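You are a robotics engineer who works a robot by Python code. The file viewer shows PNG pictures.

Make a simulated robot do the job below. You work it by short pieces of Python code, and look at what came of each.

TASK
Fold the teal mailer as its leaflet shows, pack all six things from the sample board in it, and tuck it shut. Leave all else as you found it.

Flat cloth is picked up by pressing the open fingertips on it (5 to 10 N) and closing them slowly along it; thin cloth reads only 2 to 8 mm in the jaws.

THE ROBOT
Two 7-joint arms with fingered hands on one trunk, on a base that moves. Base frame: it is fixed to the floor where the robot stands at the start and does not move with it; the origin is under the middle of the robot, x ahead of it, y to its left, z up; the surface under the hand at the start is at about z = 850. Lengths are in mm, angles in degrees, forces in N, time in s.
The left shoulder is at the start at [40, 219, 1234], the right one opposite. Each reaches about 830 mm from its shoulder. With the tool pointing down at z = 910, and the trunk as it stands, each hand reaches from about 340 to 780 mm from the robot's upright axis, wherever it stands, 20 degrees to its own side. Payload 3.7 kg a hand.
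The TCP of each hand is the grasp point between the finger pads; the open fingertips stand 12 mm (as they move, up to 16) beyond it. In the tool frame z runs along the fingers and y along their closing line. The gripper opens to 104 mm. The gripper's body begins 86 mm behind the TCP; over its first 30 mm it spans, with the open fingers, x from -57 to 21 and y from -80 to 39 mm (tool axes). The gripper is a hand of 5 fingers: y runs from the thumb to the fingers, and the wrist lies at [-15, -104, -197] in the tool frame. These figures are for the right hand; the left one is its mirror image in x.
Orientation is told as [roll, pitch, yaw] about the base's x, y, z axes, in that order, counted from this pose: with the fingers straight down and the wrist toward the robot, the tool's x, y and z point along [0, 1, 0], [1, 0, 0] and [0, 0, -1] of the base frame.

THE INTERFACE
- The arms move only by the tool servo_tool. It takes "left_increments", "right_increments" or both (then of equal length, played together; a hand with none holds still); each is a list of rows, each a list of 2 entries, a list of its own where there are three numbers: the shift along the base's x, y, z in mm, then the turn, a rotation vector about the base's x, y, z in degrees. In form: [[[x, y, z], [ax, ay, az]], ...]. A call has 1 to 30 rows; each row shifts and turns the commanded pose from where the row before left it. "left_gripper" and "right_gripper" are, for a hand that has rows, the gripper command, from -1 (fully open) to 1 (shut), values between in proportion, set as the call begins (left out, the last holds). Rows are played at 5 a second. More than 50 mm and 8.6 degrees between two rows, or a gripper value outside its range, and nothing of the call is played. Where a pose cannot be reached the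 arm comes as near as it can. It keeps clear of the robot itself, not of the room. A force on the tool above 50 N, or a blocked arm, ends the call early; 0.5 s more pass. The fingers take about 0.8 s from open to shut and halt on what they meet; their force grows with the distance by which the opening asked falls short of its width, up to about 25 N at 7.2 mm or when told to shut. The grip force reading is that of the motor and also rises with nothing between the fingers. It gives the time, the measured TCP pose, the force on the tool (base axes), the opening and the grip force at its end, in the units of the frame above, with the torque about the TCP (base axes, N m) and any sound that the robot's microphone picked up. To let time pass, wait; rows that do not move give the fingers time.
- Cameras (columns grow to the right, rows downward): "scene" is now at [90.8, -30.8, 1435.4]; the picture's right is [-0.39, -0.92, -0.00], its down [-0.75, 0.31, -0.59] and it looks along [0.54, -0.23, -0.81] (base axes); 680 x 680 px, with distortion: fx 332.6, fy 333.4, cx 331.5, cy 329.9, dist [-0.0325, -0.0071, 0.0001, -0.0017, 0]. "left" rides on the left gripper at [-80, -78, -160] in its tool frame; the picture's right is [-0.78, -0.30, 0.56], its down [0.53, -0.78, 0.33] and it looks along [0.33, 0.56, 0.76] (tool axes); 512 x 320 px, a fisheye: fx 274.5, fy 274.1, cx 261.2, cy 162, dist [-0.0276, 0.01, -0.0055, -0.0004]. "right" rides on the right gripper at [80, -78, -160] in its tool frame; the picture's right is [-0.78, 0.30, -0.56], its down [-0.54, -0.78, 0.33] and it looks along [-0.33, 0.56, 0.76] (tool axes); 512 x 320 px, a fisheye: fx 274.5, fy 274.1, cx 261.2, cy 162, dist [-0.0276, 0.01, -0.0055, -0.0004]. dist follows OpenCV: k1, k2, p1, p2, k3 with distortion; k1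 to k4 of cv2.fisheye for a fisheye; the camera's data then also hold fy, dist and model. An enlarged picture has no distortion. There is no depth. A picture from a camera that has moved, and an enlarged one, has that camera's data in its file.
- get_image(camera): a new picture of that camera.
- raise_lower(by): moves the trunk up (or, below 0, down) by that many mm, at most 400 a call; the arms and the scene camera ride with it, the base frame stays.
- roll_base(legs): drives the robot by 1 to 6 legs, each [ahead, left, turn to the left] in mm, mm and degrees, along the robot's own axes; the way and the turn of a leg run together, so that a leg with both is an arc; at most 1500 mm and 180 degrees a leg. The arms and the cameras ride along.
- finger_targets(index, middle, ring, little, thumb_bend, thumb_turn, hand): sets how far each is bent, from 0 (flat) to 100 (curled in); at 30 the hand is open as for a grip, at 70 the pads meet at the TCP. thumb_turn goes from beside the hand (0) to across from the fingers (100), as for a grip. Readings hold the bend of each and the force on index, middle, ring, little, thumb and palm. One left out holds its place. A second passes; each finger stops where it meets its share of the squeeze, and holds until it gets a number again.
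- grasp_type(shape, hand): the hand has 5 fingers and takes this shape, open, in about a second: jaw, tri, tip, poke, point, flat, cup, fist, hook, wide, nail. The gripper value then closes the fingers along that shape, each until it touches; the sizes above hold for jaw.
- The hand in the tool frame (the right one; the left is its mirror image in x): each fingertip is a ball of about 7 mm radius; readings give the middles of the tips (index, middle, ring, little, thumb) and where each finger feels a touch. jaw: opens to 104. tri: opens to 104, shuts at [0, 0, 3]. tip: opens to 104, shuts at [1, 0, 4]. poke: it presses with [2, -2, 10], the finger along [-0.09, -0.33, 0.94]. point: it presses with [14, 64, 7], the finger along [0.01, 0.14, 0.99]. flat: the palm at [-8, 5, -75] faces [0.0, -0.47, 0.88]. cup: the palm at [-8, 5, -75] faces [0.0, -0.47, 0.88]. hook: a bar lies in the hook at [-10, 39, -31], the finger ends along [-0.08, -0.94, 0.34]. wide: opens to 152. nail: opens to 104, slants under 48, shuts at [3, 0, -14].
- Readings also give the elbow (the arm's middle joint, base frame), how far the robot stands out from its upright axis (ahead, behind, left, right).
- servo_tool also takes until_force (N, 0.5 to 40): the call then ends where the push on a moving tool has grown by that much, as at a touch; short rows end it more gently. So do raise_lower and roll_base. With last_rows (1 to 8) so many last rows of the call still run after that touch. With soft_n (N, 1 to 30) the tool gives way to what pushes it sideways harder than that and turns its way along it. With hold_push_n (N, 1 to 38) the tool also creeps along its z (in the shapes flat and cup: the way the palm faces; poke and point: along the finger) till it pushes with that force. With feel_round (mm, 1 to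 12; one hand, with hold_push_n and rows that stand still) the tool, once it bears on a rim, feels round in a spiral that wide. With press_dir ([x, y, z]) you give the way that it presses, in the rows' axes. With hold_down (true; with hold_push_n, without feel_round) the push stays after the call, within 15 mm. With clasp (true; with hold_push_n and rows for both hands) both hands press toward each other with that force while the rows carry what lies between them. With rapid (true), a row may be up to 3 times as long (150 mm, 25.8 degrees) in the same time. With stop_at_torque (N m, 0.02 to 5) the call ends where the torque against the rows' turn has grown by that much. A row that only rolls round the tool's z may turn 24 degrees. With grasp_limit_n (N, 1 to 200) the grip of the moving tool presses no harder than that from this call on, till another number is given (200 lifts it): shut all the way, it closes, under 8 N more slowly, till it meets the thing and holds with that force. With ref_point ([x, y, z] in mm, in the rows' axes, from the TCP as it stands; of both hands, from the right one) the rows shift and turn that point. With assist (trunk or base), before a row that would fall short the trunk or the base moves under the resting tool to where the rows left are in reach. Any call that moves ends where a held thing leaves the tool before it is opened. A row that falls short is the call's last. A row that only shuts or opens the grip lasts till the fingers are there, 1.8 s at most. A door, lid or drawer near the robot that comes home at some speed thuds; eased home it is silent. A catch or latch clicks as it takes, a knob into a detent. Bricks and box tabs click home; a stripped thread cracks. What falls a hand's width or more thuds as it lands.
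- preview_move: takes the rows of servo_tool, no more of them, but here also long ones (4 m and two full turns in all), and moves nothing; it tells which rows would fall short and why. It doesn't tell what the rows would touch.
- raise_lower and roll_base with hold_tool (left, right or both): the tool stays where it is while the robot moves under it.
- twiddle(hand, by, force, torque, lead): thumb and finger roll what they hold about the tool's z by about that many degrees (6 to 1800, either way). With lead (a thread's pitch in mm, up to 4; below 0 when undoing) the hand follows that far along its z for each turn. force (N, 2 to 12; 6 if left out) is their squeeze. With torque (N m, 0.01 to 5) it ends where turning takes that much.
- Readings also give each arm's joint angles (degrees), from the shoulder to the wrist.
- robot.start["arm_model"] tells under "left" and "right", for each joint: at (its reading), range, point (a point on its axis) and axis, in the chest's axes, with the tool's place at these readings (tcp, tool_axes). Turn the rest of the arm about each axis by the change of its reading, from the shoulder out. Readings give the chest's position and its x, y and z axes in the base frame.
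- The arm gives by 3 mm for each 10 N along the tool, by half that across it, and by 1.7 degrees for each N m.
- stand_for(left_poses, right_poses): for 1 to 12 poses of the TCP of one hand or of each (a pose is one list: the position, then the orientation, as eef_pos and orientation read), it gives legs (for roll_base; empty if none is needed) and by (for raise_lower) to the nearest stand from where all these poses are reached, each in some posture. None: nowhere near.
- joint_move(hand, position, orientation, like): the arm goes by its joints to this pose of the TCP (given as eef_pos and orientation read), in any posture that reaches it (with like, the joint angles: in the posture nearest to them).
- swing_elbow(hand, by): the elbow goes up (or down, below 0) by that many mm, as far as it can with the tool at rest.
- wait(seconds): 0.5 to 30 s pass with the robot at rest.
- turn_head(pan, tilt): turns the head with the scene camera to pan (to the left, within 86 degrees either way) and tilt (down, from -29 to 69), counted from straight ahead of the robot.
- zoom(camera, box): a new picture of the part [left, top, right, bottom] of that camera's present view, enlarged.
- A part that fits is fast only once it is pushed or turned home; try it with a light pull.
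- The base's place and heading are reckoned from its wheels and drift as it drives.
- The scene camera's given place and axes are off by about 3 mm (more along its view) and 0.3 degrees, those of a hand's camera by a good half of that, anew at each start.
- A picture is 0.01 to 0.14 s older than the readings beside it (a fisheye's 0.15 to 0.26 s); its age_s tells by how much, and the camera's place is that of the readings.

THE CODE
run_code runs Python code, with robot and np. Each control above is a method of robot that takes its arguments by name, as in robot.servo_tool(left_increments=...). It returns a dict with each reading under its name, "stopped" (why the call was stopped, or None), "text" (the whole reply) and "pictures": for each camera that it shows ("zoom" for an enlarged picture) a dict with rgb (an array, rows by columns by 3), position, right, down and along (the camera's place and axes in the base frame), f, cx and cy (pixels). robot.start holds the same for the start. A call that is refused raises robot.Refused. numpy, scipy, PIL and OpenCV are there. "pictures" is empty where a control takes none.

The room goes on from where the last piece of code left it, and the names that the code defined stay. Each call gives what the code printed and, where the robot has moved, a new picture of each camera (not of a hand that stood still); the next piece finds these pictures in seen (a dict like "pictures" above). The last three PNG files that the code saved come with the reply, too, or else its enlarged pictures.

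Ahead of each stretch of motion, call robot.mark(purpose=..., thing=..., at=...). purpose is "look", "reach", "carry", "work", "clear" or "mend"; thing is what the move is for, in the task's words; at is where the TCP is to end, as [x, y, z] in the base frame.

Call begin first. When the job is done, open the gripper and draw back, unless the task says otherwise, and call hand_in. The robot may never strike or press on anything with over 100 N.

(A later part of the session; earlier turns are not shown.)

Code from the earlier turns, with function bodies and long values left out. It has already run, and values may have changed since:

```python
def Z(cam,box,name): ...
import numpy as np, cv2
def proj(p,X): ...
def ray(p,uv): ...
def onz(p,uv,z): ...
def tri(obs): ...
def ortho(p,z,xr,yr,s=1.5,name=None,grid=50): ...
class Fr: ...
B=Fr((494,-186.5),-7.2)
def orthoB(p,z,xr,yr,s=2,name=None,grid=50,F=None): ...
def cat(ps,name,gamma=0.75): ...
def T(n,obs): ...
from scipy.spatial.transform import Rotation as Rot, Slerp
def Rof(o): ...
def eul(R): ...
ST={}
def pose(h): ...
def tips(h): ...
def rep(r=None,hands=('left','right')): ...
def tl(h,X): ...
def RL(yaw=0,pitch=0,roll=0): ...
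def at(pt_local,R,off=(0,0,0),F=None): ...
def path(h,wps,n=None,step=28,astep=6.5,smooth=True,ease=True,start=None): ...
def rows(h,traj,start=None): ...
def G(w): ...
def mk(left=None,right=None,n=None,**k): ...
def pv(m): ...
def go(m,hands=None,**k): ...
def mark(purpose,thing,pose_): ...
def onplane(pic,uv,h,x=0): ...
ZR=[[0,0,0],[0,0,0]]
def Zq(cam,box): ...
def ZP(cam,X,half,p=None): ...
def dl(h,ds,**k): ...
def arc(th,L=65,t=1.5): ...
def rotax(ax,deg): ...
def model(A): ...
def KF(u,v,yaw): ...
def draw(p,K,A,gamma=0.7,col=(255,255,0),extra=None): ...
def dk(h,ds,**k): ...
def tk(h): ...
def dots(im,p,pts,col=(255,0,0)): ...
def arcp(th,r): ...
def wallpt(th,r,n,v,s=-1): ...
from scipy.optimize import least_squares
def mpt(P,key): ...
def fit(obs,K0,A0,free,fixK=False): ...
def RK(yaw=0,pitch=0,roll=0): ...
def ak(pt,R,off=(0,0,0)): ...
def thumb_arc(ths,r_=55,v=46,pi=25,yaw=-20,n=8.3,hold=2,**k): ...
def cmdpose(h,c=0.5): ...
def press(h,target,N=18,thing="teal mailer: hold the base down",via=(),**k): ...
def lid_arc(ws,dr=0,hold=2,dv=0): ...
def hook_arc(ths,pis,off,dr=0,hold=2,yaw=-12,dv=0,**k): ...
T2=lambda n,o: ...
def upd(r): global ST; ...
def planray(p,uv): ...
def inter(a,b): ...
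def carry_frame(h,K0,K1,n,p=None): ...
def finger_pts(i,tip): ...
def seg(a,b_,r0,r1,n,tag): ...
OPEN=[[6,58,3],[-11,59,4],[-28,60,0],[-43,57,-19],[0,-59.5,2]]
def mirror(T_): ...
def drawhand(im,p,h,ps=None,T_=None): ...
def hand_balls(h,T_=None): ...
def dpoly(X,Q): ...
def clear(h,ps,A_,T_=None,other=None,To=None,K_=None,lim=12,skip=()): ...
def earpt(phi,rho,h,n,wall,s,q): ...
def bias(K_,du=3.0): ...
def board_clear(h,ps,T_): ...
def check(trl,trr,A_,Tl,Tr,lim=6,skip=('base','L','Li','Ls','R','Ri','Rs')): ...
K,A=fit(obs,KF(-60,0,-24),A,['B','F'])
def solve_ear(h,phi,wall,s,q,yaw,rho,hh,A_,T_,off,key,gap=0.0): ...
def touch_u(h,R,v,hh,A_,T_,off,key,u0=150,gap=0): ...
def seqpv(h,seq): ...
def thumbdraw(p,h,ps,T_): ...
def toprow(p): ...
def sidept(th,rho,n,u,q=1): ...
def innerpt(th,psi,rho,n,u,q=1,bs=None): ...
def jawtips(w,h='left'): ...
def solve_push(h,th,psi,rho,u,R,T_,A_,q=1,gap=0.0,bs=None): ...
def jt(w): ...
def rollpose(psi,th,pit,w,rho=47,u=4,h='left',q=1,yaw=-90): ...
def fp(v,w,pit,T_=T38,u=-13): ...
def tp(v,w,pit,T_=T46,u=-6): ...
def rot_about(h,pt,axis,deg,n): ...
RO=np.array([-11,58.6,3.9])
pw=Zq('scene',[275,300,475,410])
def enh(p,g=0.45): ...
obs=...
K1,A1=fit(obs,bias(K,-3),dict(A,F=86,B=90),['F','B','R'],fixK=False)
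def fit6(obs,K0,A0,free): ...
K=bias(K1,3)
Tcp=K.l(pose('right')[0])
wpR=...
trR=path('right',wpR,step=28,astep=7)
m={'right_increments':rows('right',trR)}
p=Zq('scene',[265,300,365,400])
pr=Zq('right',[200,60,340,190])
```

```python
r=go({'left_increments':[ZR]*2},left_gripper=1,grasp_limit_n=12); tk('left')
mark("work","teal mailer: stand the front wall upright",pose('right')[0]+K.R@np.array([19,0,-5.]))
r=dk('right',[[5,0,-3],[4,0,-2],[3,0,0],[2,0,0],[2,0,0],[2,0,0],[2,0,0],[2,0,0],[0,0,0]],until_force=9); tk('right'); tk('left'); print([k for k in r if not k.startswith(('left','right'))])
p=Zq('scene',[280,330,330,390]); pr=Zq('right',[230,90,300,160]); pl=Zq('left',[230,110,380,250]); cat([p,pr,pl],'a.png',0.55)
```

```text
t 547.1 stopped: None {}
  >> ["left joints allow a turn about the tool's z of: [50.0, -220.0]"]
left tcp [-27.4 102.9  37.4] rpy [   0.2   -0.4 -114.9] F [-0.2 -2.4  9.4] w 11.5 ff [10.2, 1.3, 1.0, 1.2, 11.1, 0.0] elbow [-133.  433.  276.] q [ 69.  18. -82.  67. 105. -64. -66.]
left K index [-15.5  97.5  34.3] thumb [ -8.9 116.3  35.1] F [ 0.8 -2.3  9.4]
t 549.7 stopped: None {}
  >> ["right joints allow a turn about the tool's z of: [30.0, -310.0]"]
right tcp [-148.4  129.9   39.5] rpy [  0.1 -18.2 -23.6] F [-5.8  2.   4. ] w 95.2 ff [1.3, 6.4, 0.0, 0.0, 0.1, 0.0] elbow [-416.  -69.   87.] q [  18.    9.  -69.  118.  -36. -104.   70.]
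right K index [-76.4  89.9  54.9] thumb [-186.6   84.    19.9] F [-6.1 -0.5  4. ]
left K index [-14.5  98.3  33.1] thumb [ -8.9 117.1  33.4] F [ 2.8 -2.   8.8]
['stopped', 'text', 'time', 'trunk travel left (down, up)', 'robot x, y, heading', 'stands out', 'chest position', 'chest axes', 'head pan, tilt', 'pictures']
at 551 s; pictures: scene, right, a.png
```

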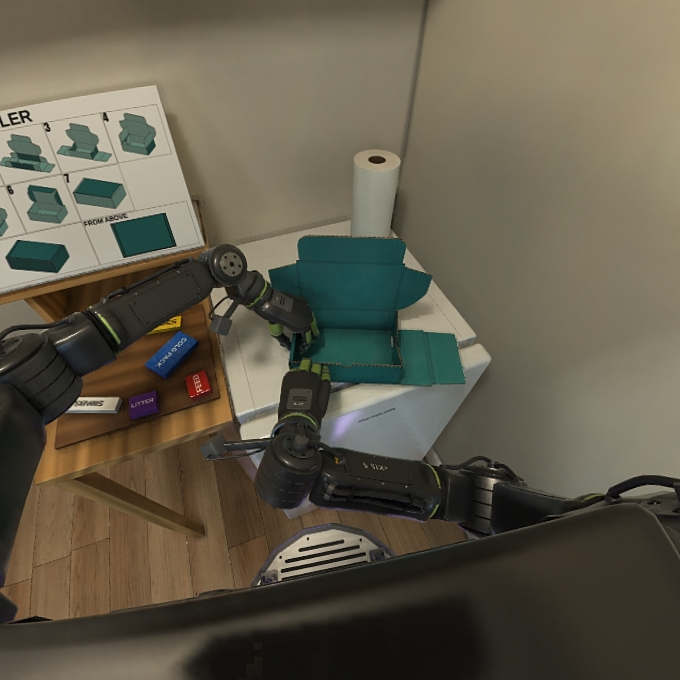

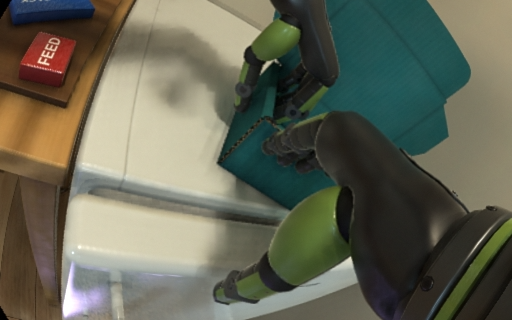

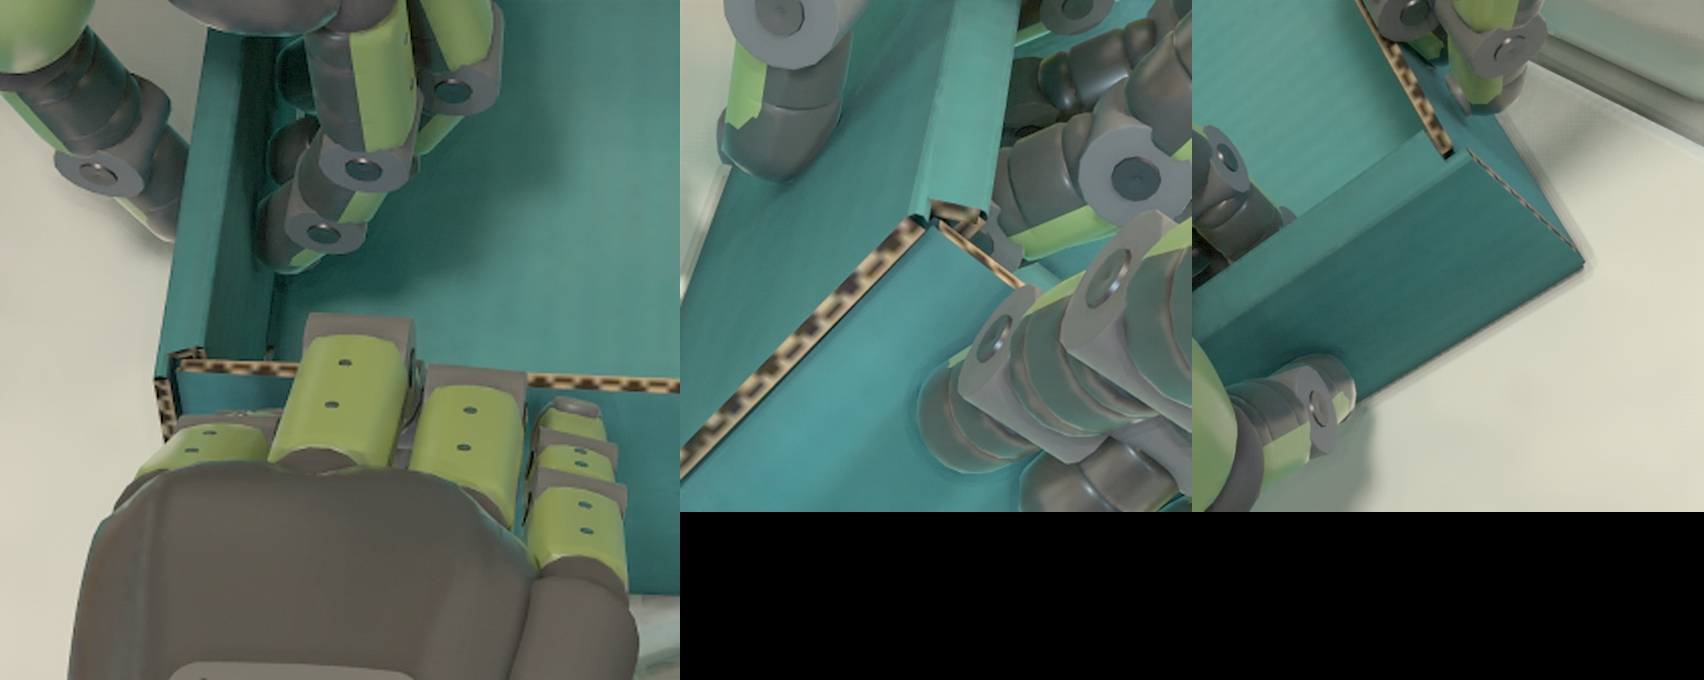

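```python
for nm,o in (('spine inner',[(pr,(984-680,214)),(p,(203,351))]),('spine outer',[(pr,(930-680,206)),(p,(170,354))]),('outer wall top',[(pr,(918-680,219)),(p,(161,380))]),('front top',[(pr,(938-680,222)),(p,(180,366))])):
    X,e=tri(o); print(nm,np.round(K.l(X),1),np.round(e,1),np.round(K.l(onz(o[0][0],o[0][1],850+67.5)),1))
print(np.round(K.l(tips('left')),1)); print(np.round(K.l(tips('right')),1))
```

```text
spine inner [-69.2 101.5  71.9] [2.3 2.3] [-57.3  99.8  67.5]
spine outer [-68.4 106.9  68.6] [1.8 1.8] [-64.1 107.2  67.5]
outer wall top [-73.3 108.   68.7] [2.1 2.1] [-68.3 108.4  67.5]
front top [-70.2 105.2  68.4] [2. 2.] [-66.  105.8  67.5]
[[-14.5  98.3  33.1]
 [  1.5  96.7  33.1]
 [ 17.   97.   36.2]
 [ 33.5  96.9  47.5]
 [ -8.9 117.1  33.4]]
[[ -76.4   89.9   54.9]
 [ -75.1   72.8   53.6]
 [ -74.5   56.3   58.5]
 [ -83.    41.1   75.5]
 [-186.6   84.    19.9]]
at 551 s; pictures: none, as the robot has not moved
```

```python
IR=np.array(ST['right_fingertips'][0]); Rr=RK(0,15)
wpR=[ak([-86,91,62],RK(0,18),IR),ak([-82,97,84],Rr,IR),ak([-62,102,90],Rr,IR),ak([-51,102.5,84],Rr,IR)]
st=cmdpose('right'); trR=path('right',wpR,step=12,start=st)
check(None,trR,dict(A,F=91),ST['left_fingertips'],OPEN,skip=('base','R'),lim=3)
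mark("reach","teal mailer: top of the left wall",trR[-1])
r=go({'right_increments':rows('right',trR,start=st)}); tk('right')
mark("work","teal mailer: press the left wall's top down till its tabs click",ak([-51,102.5,75],Rr,IR))
r=dk('right',[[0,0,-2]]*9+[[0,0,0]],until_force=18); tk('right'); tk('left'); print([(k,r[k]) for k in r if not k.startswith(('left','right','text','pic','chest','trunk','stands','head','robot'))])
p=Zq('scene',[280,330,330,390]); pr=Zq('right',[220,100,320,200]); pl=Zq('left',[230,110,380,250]); cat([p,pr,pl],'a.png',0.55)
```

```text
0 R [-136.   84.   41.] {'F': ('middle3', 3)}
7 R [-112.   97.   76.] {'OTHER': ('middle3', 'index1', 19)}
8 R [-107.   96.   72.] {'OTHER': ('middle3', 'index1', 15)}
t 554.3 stopped: None {}
  >> ["right joints allow a turn about the tool's z of: [20.0, -290.0]"]
right tcp [-120.3  131.6   71.9] rpy [ -0.1 -14.8 -23.1] F [-0.2 -0.1 -0.3] w 96.3 ff [0.0, 0.1, 0.0, 0.1, 0.1, 0.0] elbow [-388.  -51.   92.] q [  23.    4.  -62.  118.  -29. -107.   62.]
right K index [-50.5 103.   84. ] thumb [-162.6   96.1   55.6] F [-0.1 -0.2 -0.3]
t 557.1 stopped: None {}
  >> ["right joints allow a turn about the tool's z of: [20.0, -290.0]"]
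right tcp [-120.8  131.5   56.4] rpy [  0.2 -15.7 -23.5] F [-2.6 -0.4  5.9] w 94.3 ff [5.6, 0.1, 0.0, 0.0, 0.0, 0.0] elbow [-396.  -54.   96.] q [  22.    5.  -64.  116.  -30. -105.   65.]
right K index [-47.7 101.3  70.1] thumb [-162.7   96.3   39.2] F [-2.2 -1.4  5.9]
left K index [-15.6  99.5  32.4] thumb [ -8.9 118.4  34.2] F [2.2 1.4 9.9]
[('stopped', None), ('time', 557.1)]
at 559 s; pictures: scene, right, a.png
```

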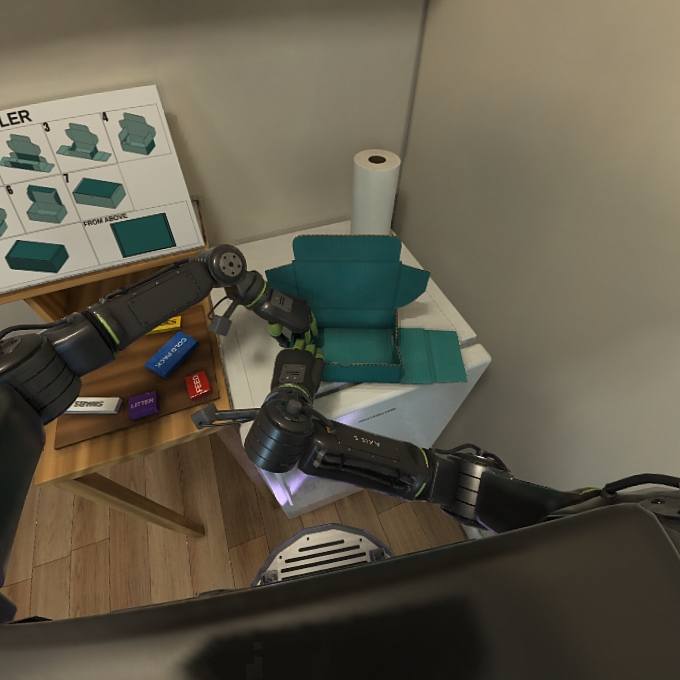

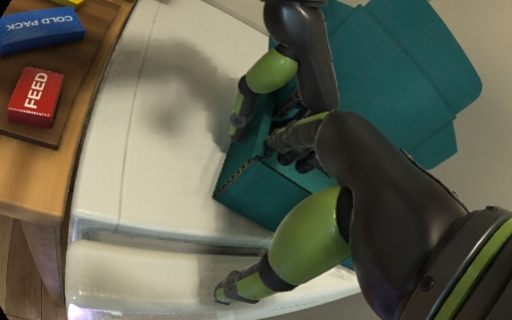

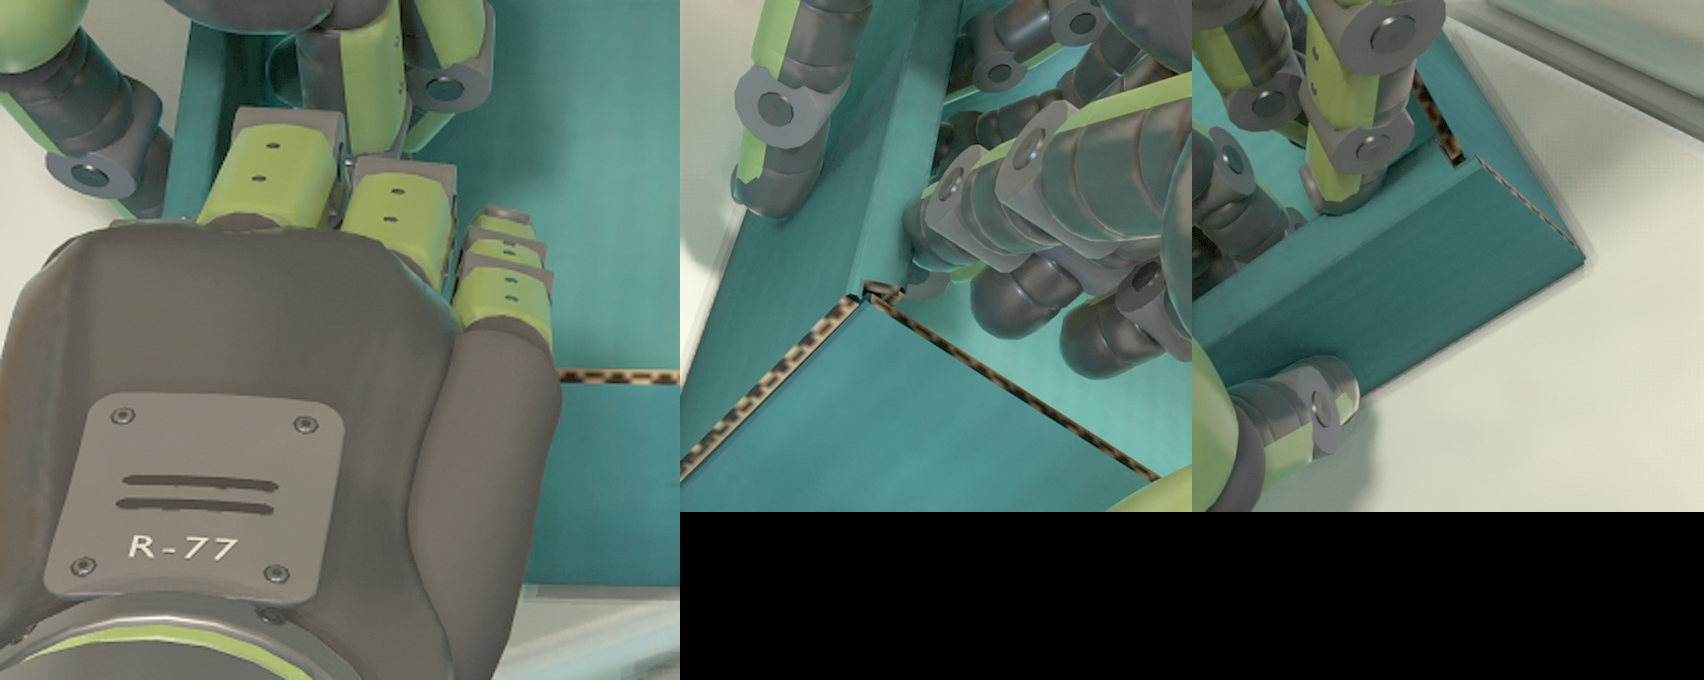

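```python
st=cmdpose('right')
trR=path('right',[ak([-50,102,83],Rr,IR),ak([-50,107,84],Rr,IR)],n=4,start=st)
mark("mend","teal mailer: top of the left wall",trR[-1])
r=go({'right_increments':rows('right',trR,start=st)+[ZR]}); tk('right'); tk('left')
pr=Zq('right',[220,100,320,200]); pl=Zq('left',[230,90,380,230]); 
tR=tips('right')[0]; imr=enh(pr,0.7); iml=enh(pl,0.7)
for dz in (0,-8,-14):
    for im_,pp_ in ((imr,pr),(iml,pl)):
        c=proj(pp_,tR+np.array([0,0,dz])); cv2.circle(im_,(int(c[0]),int(c[1])),3,(255,0,0),-1)
cat([imr,iml],'a.png',1)
```

```text
t 561.1 stopped: None {}
  >> ["right joints allow a turn about the tool's z of: [20.0, -290.0]"]
right tcp [-118.2  137.6   72.6] rpy [  0.2 -14.3 -23.1] F [-0.3  0.4 -0.7] w 94.1 ff [0.0, 0.0, 0.0, 0.1, 0.0, 0.1] elbow [-387.  -45.   98.] q [  23.    3.  -62.  117.  -29. -108.   62.]
right K index [-50.2 109.5  83.6] thumb [-163.1  102.5   56.8] F [-0.5  0.2 -0.7]
left K index [-16.2  98.8  31.1] thumb [ -9.4 117.6  32.9] F [ 1.3 -0.2 10.1]
at 562 s; pictures: scene, right, a.png
```

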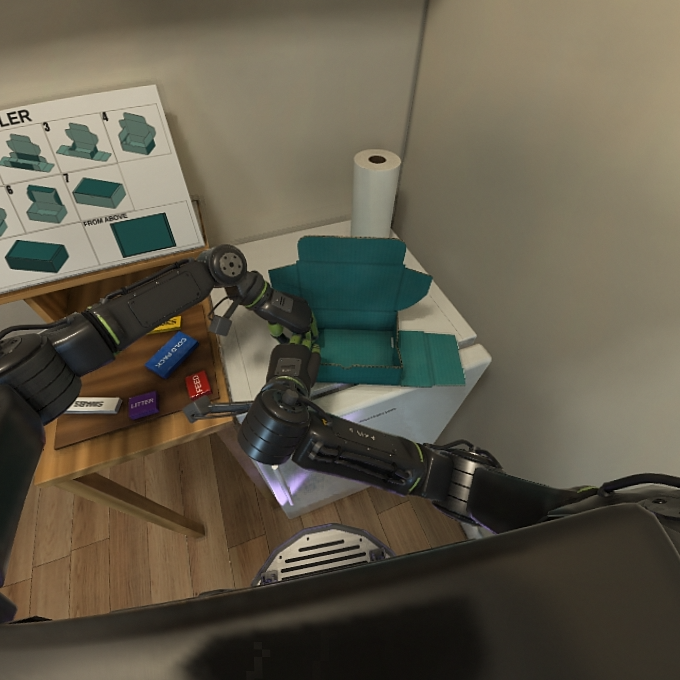

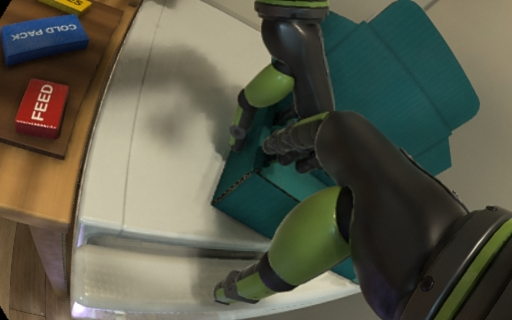

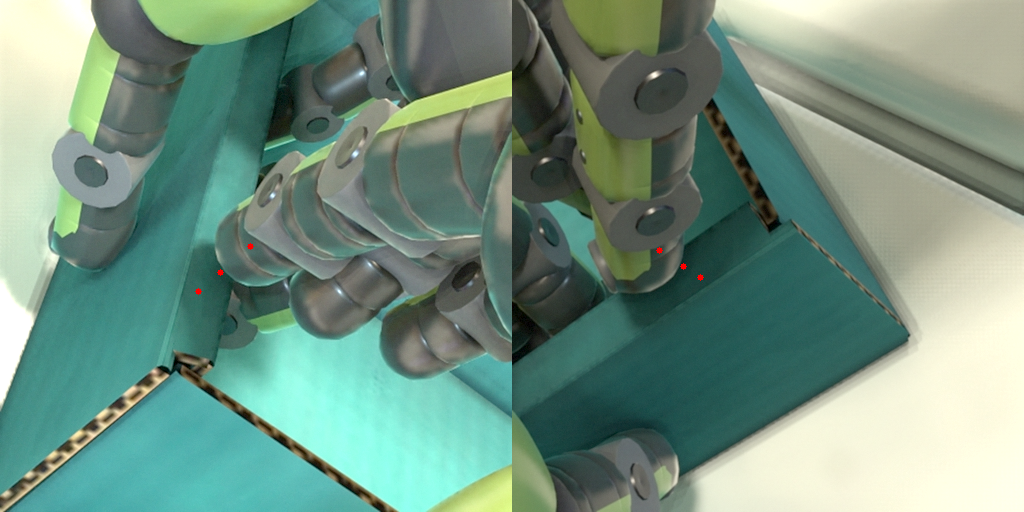

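```python
mark("work","teal mailer: press the left wall's top down till its tabs click",ak([-50,108,75],Rr,IR))
r=dk('right',[[0,-1,-2.5],[0,-0.7,-2.5]]+[[0,0,-2]]*8+[[0,0,0]],until_force=18); tk('right'); tk('left'); print([(k,r[k]) for k in r if not k.startswith(('left','right','text','pic','chest','trunk','stands','head','robot'))], ST.get('right_touch'))
p=Zq('scene',[280,330,330,390]); pr=Zq('right',[220,100,320,200]); pl=Zq('left',[230,110,380,250]); cat([p,pr,pl],'a.png',0.55)
```

```text
t 565.8 stopped: None {}
  >> ["right joints allow a turn about the tool's z of: [20.0, -290.0]"]
right tcp [-116.7  137.    58.6] rpy [  0.6 -15.8 -22.8] F [-0.5  1.1 13.5] w 94.1 ff [11.8, 0.1, 0.0, 0.1, 0.0, 0.1] elbow [-394.  -52.   94.] q [  22.    5.  -63.  116.  -30. -104.   64.]
right K index [-46.8 109.3  73.1] thumb [-161.   102.2   41.3] F [-1.   0.8 13.5]
left K index [-16.2  99.1  30.8] thumb [-11.1 117.7  32.5] F [4.  1.1 8.5]
[('stopped', None), ('time', 565.8)] [[3.9, 59.2, 5.0], None, None, None, None]
at 567 s; pictures: scene, right, a.png
```

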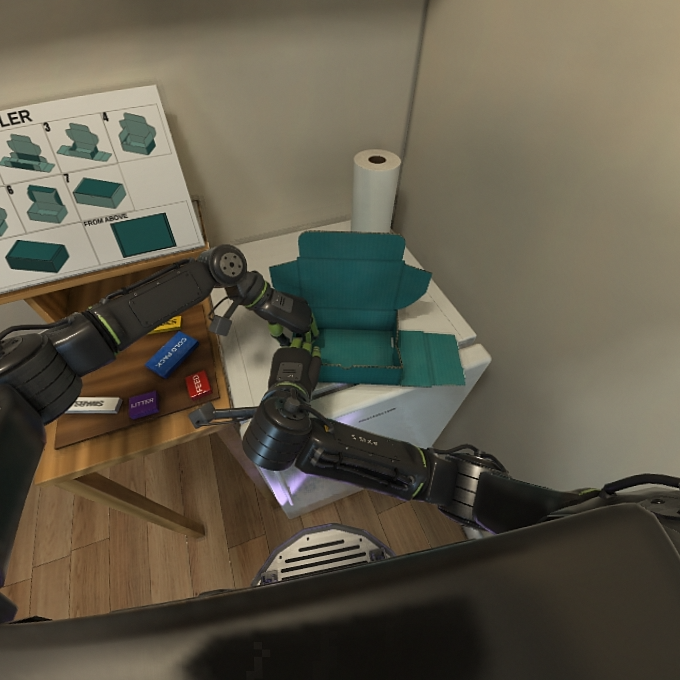

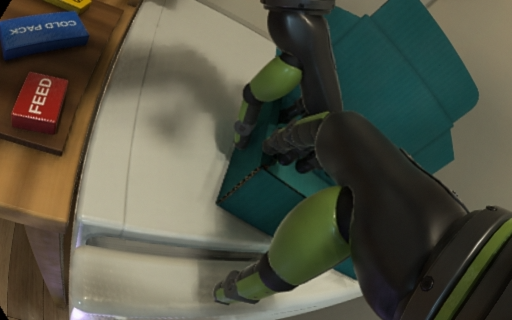

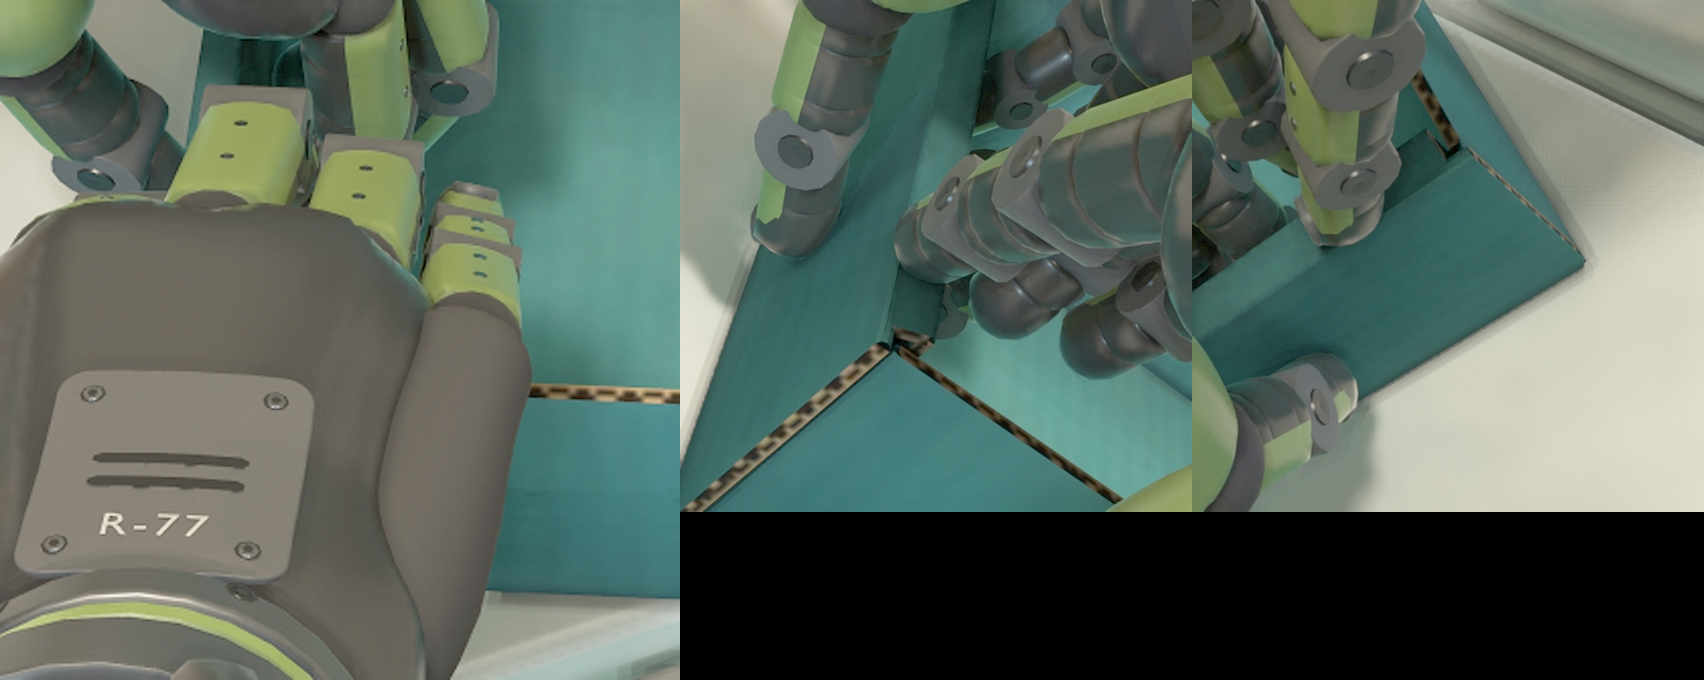

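```python
prz=Zq('right',[250,152,285,180]); plz=Zq('left',[290,135,320,165]); pw=Zq('scene',[270,215,470,400])
cat([enh(prz,0.7),enh(plz,0.7),pw['rgb']],'a.png',1)
print(prz['rgb'].shape,plz['rgb'].shape)
```

```text
(512, 512, 3) (512, 512, 3)
at 570 s; pictures: a.png
```

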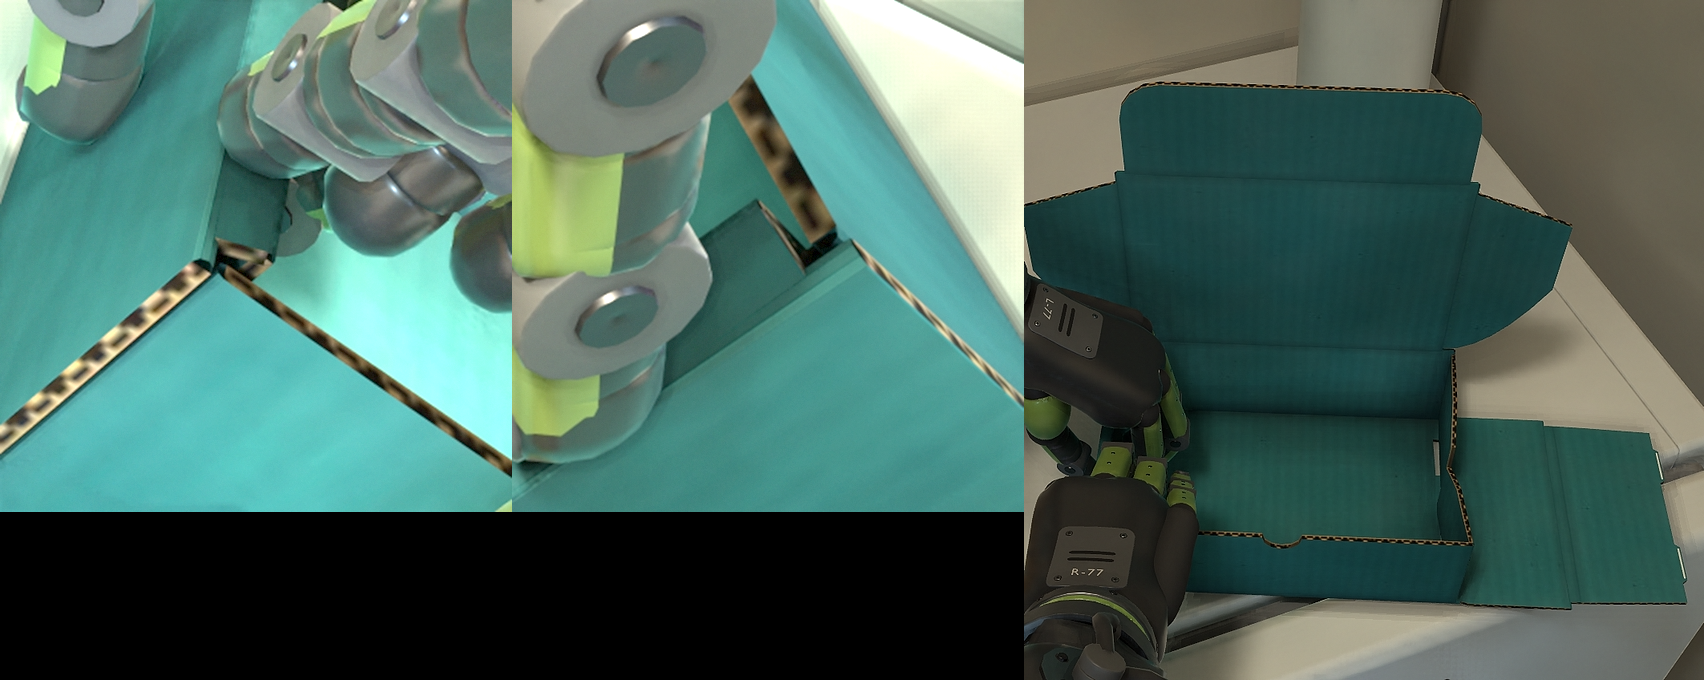

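```python
def onu(p,uv,u,K_=None):
    K_=K_ or K; o,d=ray(p,uv); o=K_.l(o); d=d@K_.R; return o+d*(u-o[0])/d[0]
for nm,uv,u in (('spine out top',(216,238),-64),('spine in top',(272,254),-64),('outer top out',(198,259),-68.3),('outer top in',(213,269),-68.3),('front top a',(221,274),-70),('front top b',(500,468),-70),('outer low',(0,425),-68.3)):
    print(nm,np.round(onu(prz,uv,u),1))
for nm,uv,u in (('L spine in top',(759-512,200),-64),('L spine out',(806-512,272),-64),('L outer top',(852-512,240),-68.3),('L outer low',(1024-512,408),-68.3),('L front top',(836-512,230),-70),('L front top b',(755-512,82),-70)):
    print(nm,np.round(onu(plz,uv,u),1))
obs=[(pw,(1473-1024,541),('F',1)),(pw,(1461-1024,601),('R',0)),(pw,(1454-1024,350),('B',1)),(pw,(1686-1024,602),('Ri',1)),(pw,(1649-1024,434),('Ri',10)),(pw,(1571-1024,607),('R',1)),(pw,(1543-1024,421),('R',2)),(pw,(1479-1024,183),('lid',1)),(pw,(1116-1024,172),('lid',2))]
K1,A1=fit(obs,bias(K,-3),dict(A,F=88,B=86,lid=0),['F','B','R','lid'],fixK=False)
```

```text
spine out top [-64.  109.7  67.1]
spine in top [-64.  103.7  69.8]
outer top out [-68.3 111.1  66.6]
outer top in [-68.3 109.   66.6]
front top a [-70.  108.7  68.1]
front top b [-70.   66.2  67.4]
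outer low [-68.3 111.9  27.5]
L spine in top [-64.   99.8  66.5]
L spine out [-64.  106.6  64.1]
L outer top [-68.3 105.9  63.1]
L outer low [-68.3 108.5  25.7]
L front top [-70.  113.8  77.8]
L front top b [-70.   96.8  75.5]
K [-62.8   2.5 -23.6] {'F': 89.7, 'B': 89.1, 'R': -1.6, 'lid': 1.8} res [0.6 0.7 0.8 1.4 0.4 0.2 0.9 0.8 1.6]
at 570 s; pictures: none, as the robot has not moved
```

```python
r=go({'left_increments':[[[0,0,1.5],[0,0,0]]]*2+[ZR]*3},left_gripper=1,grasp_limit_n=3); tk('left'); tk('right'); print(r['text'][:100],[(k,r[k]) for k in r if not k.startswith(('left','right','text','pic','chest','trunk','stands','head','robot'))])
prz=Zq('right',[250,152,285,180]); plz=Zq('left',[290,135,320,165]); cat([enh(prz,0.7),enh(plz,0.7)],'a.png',1)
```

```text
t 573.7 stopped: None {}
  >> ["left joints allow a turn about the tool's z of: [50.0, -220.0]"]
left tcp [-29.6 105.2  34.1] rpy [ 1.000e-01 -2.000e-01 -1.148e+02] F [ 0.4 -2.5  2.2] w 11.5 ff [2.5, 0.0, 0.0, 0.4, 1.0, 0.0] elbow [-132.  434.  275.] q [ 68.  18. -82.  67. 104. -64. -66.]
left K index [-18.6  95.8  30.3] thumb [-11.9 117.9  31.3] F [ 1.4 -2.1  2.2]
right K index [-46.9 108.4  72.9] thumb [-160.   100.2   42.3] F [ 0.6  0.1 13.4]
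time: 573.7
left_eef_pos: [477.8, -78.4, 884.1]
left_orientation: [0.1, -0.2, -122.0]
left_force: [0 [('stopped', None), ('time', 573.7)]
at 575 s; pictures: scene, a.png
```

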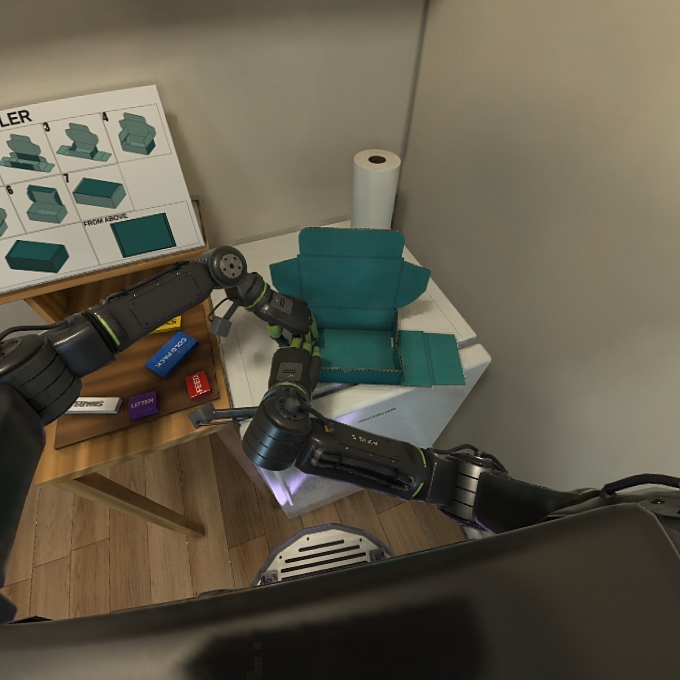

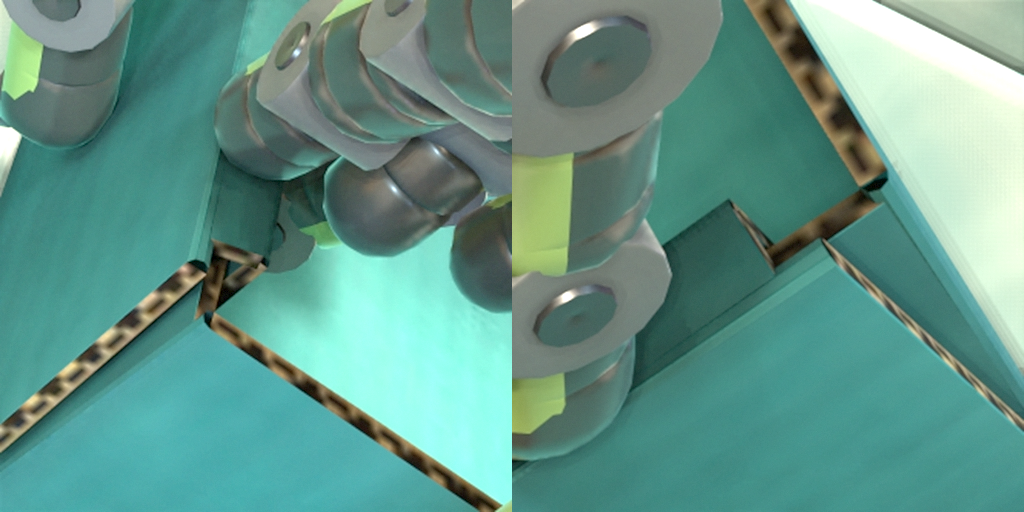

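```python
r=go({'left_increments':[[[0,0,-1],[0,0,0]]]*2},left_gripper=1,grasp_limit_n=6)
r=dk('right',[[0,-1,-2],[0,-1,-2]]+[[0,0,-2]]*6+[[0,0,0]]*2,until_force=16); tk('right'); tk('left'); print(ST.get('right_touch'),ST['right_fingertips'][0],[(k,r[k]) for k in r if not k.startswith(('left','right','text','pic','chest','trunk','stands','head','robot'))])
prz=Zq('right',[250,152,285,180]); plz=Zq('left',[290,135,320,165]); cat([enh(prz,0.7),enh(plz,0.7)],'a.png',1)
```

```text
t 577.6 stopped: None {}
  >> ["left joints allow a turn about the tool's z of: [50.0, -220.0]"]
left tcp [-28.7 105.9  33.1] rpy [ 1.000e-01 -1.000e-01 -1.148e+02] F [ 0.8 -2.3  3.8] w 9.8 ff [4.3, 0.1, 0.0, 0.6, 3.4, 0.0] elbow [-132.  434.  275.] q [ 68.  18. -82.  67. 104. -64. -66.]
t 580.3 stopped: stopped in row 9 (right hand): the force on the tool changed by as much as was asked; the commanded pose now lies on the row's line, as far along as the tool got {}
  >> ["right joints allow a turn about the tool's z of: [30.0, -300.0]", "stopped in row 9 (right hand): the force on the tool changed by as much as was asked; the commanded pose now lies on the row's line, as far along as the tool got"]
right tcp [-114.7  135.3   58. ] rpy [  1.7 -19.4 -23. ] F [ 2.  -0.4  8.6] w 94.6 ff [9.1, 0.0, 0.0, 0.0, 0.1, 0.0] elbow [-396.  -56.   90.] q [  21.    6.  -66.  116.  -33. -102.   67.]
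right K index [-49.5 109.   73.1] thumb [-157.3  101.7   37.2] F [1.9 0.4 8.6]
left K index [-17.4  98.6  27.6] thumb [-11.8 117.3  30.5] F [-1.  -1.2  1.3]
[[4.9, 54.1, 8.5], None, None, None, None] [6.1, 54.8, 3.5] [('stopped', "stopped in row 9 (right hand): the force on the tool changed by as much as was asked; the commanded pose now lies on the row's line, as far along as the tool got"), ('time', 580.3), ('stopped in row 9 (right hand)', "the force on the tool changed by as much as was asked; the commanded pose now lies on the row's line, as far along as the tool got")]
at 582 s; pictures: scene, right, a.png
```

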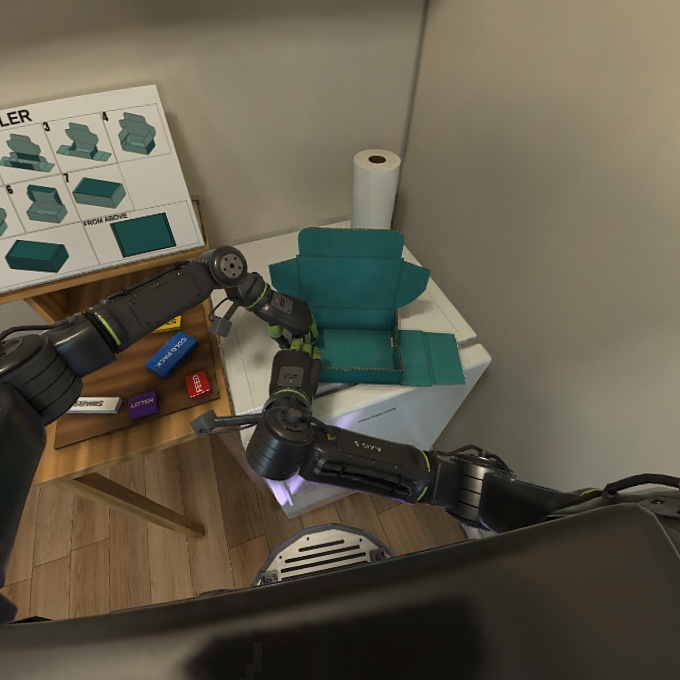

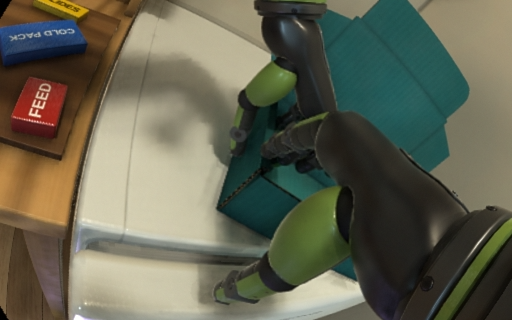

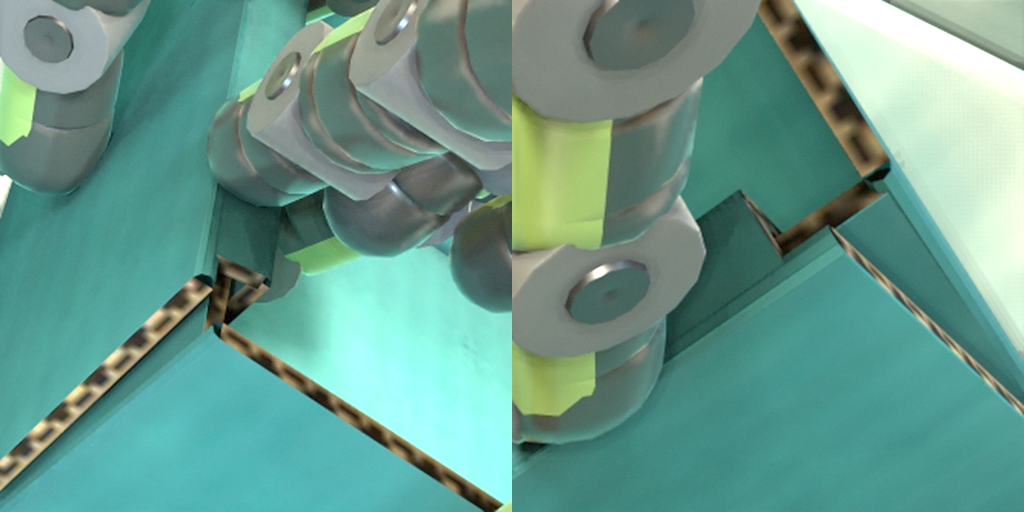

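```python
r=dk('right',[[0,0,4],[0,-1.5,2],[0,-1.5,0],[0,0,-3],[0,0,-3]]); tk('right')
r=dk('right',[[0,0,-3]]*8+[[0,0,0]]*2,until_force=26); tk('right'); tk('left'); print(ST.get('right_touch'),ST['right_fingertips'][0])
prz=Zq('right',[250,152,285,180]); plz=Zq('left',[290,135,320,165]); cat([enh(prz,0.7),enh(plz,0.7)],'a.png',1)
```

```text
t 584.9 stopped: None {}
  >> ["right joints allow a turn about the tool's z of: [30.0, -300.0]"]
right tcp [-116.6  133.9   58.5] rpy [  1.7 -19.  -22.6] F [1.  1.4 8.2] w 94.4 ff [9.1, 0.1, 0.1, 0.0, 0.0, 0.0] elbow [-399.  -63.   95.] q [  21.    7.  -65.  117.  -33. -102.   66.]
right K index [-51.9 107.1  71.9] thumb [-158.7   99.3   38.1] F [0.4 1.7 8.2]
t 587.5 stopped: None {'heard': 'click, click'}
  >> ["right joints allow a turn about the tool's z of: [30.0, -300.0]", 'heard: click, click']
right tcp [-119.1  136.9   49.4] rpy [  2.8 -22.1 -22.9] F [-8.8  5.3 28.9] w 94.3 ff [28.5, 0.0, 0.0, 0.1, 0.0, 0.0] elbow [-411.  -69.   88.] q [ 20.   8. -67. 115. -37. -98.  70.]
right K index [-49.4 108.3  71.5] thumb [-161.   101.4   26.1] F [-10.2   1.4  28.9]
left K index [-18.2  98.5  28.7] thumb [-12.  117.5  31.3] F [ 2.8 -1.7  0.1]
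[[4.9, 60.6, 3.6], None, None, None, None] [5.7, 61.7, 1.5]
at 589 s; pictures: scene, right, a.png
```

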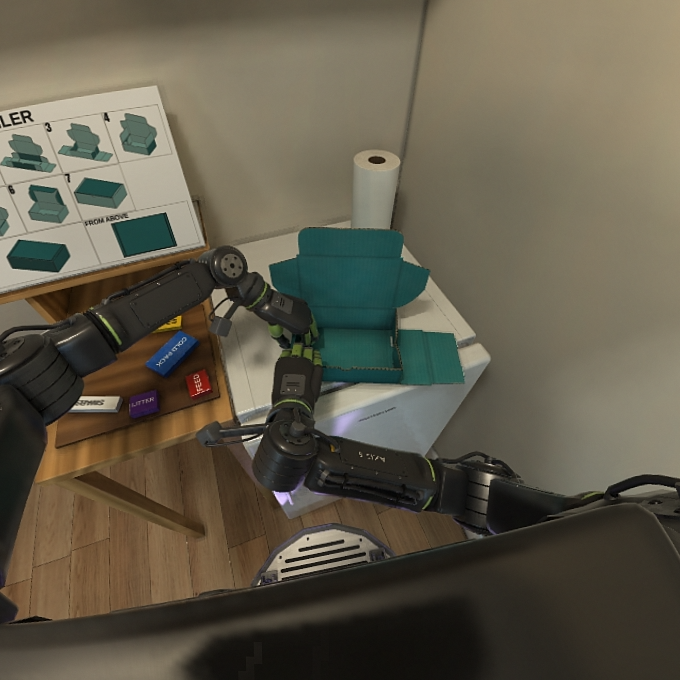

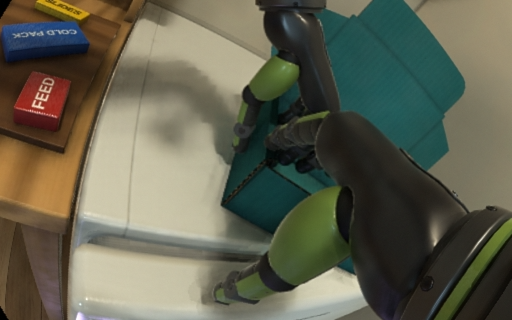

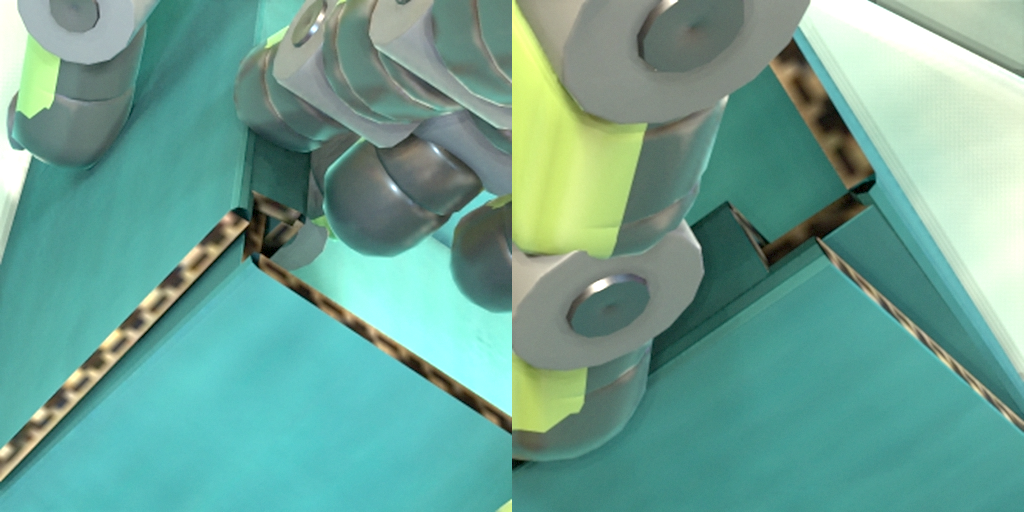

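```python
mark("clear","teal mailer: left wall",pose('right')[0]+np.array([0,0,40.]))
st=cmdpose('right',0.8)
Rn_=RK(0,15); e1=ak([-50,107,100],Rn_,IR)
r=go({'right_increments':[[[float(x) for x in K.R@np.array(d)],[0,0,0]] for d in ([-2,0,8.],[-3,0,14.],[-3,0,16.],[-4,-2,14.])]}); tk('right'); tk('left')
pw=Zq('scene',[270,215,470,400]); cat([pw],'a.png')
```

```text
t 590.8 stopped: None {}
  >> ["right joints allow a turn about the tool's z of: [20.0, -300.0]"]
right tcp [-130.   136.1   81.6] rpy [  1.3 -18.1 -23. ] F [-1.   0.5 -0.5] w 94.1 ff [0.1, 0.1, 0.0, 0.0, 0.1, 0.0] elbow [-396.  -55.   94.] q [  22.    5.  -65.  121.  -33. -108.   63.]
right K index [-64.6 103.1  94.7] thumb [-172.2   96.4   62.1] F [-1.1  0.1 -0.5]
left K index [-17.1  98.8  28.1] thumb [-12.  117.4  30.1] F [-1.3 -0.6  2.5]
at 592 s; pictures: scene, right, a.png
```

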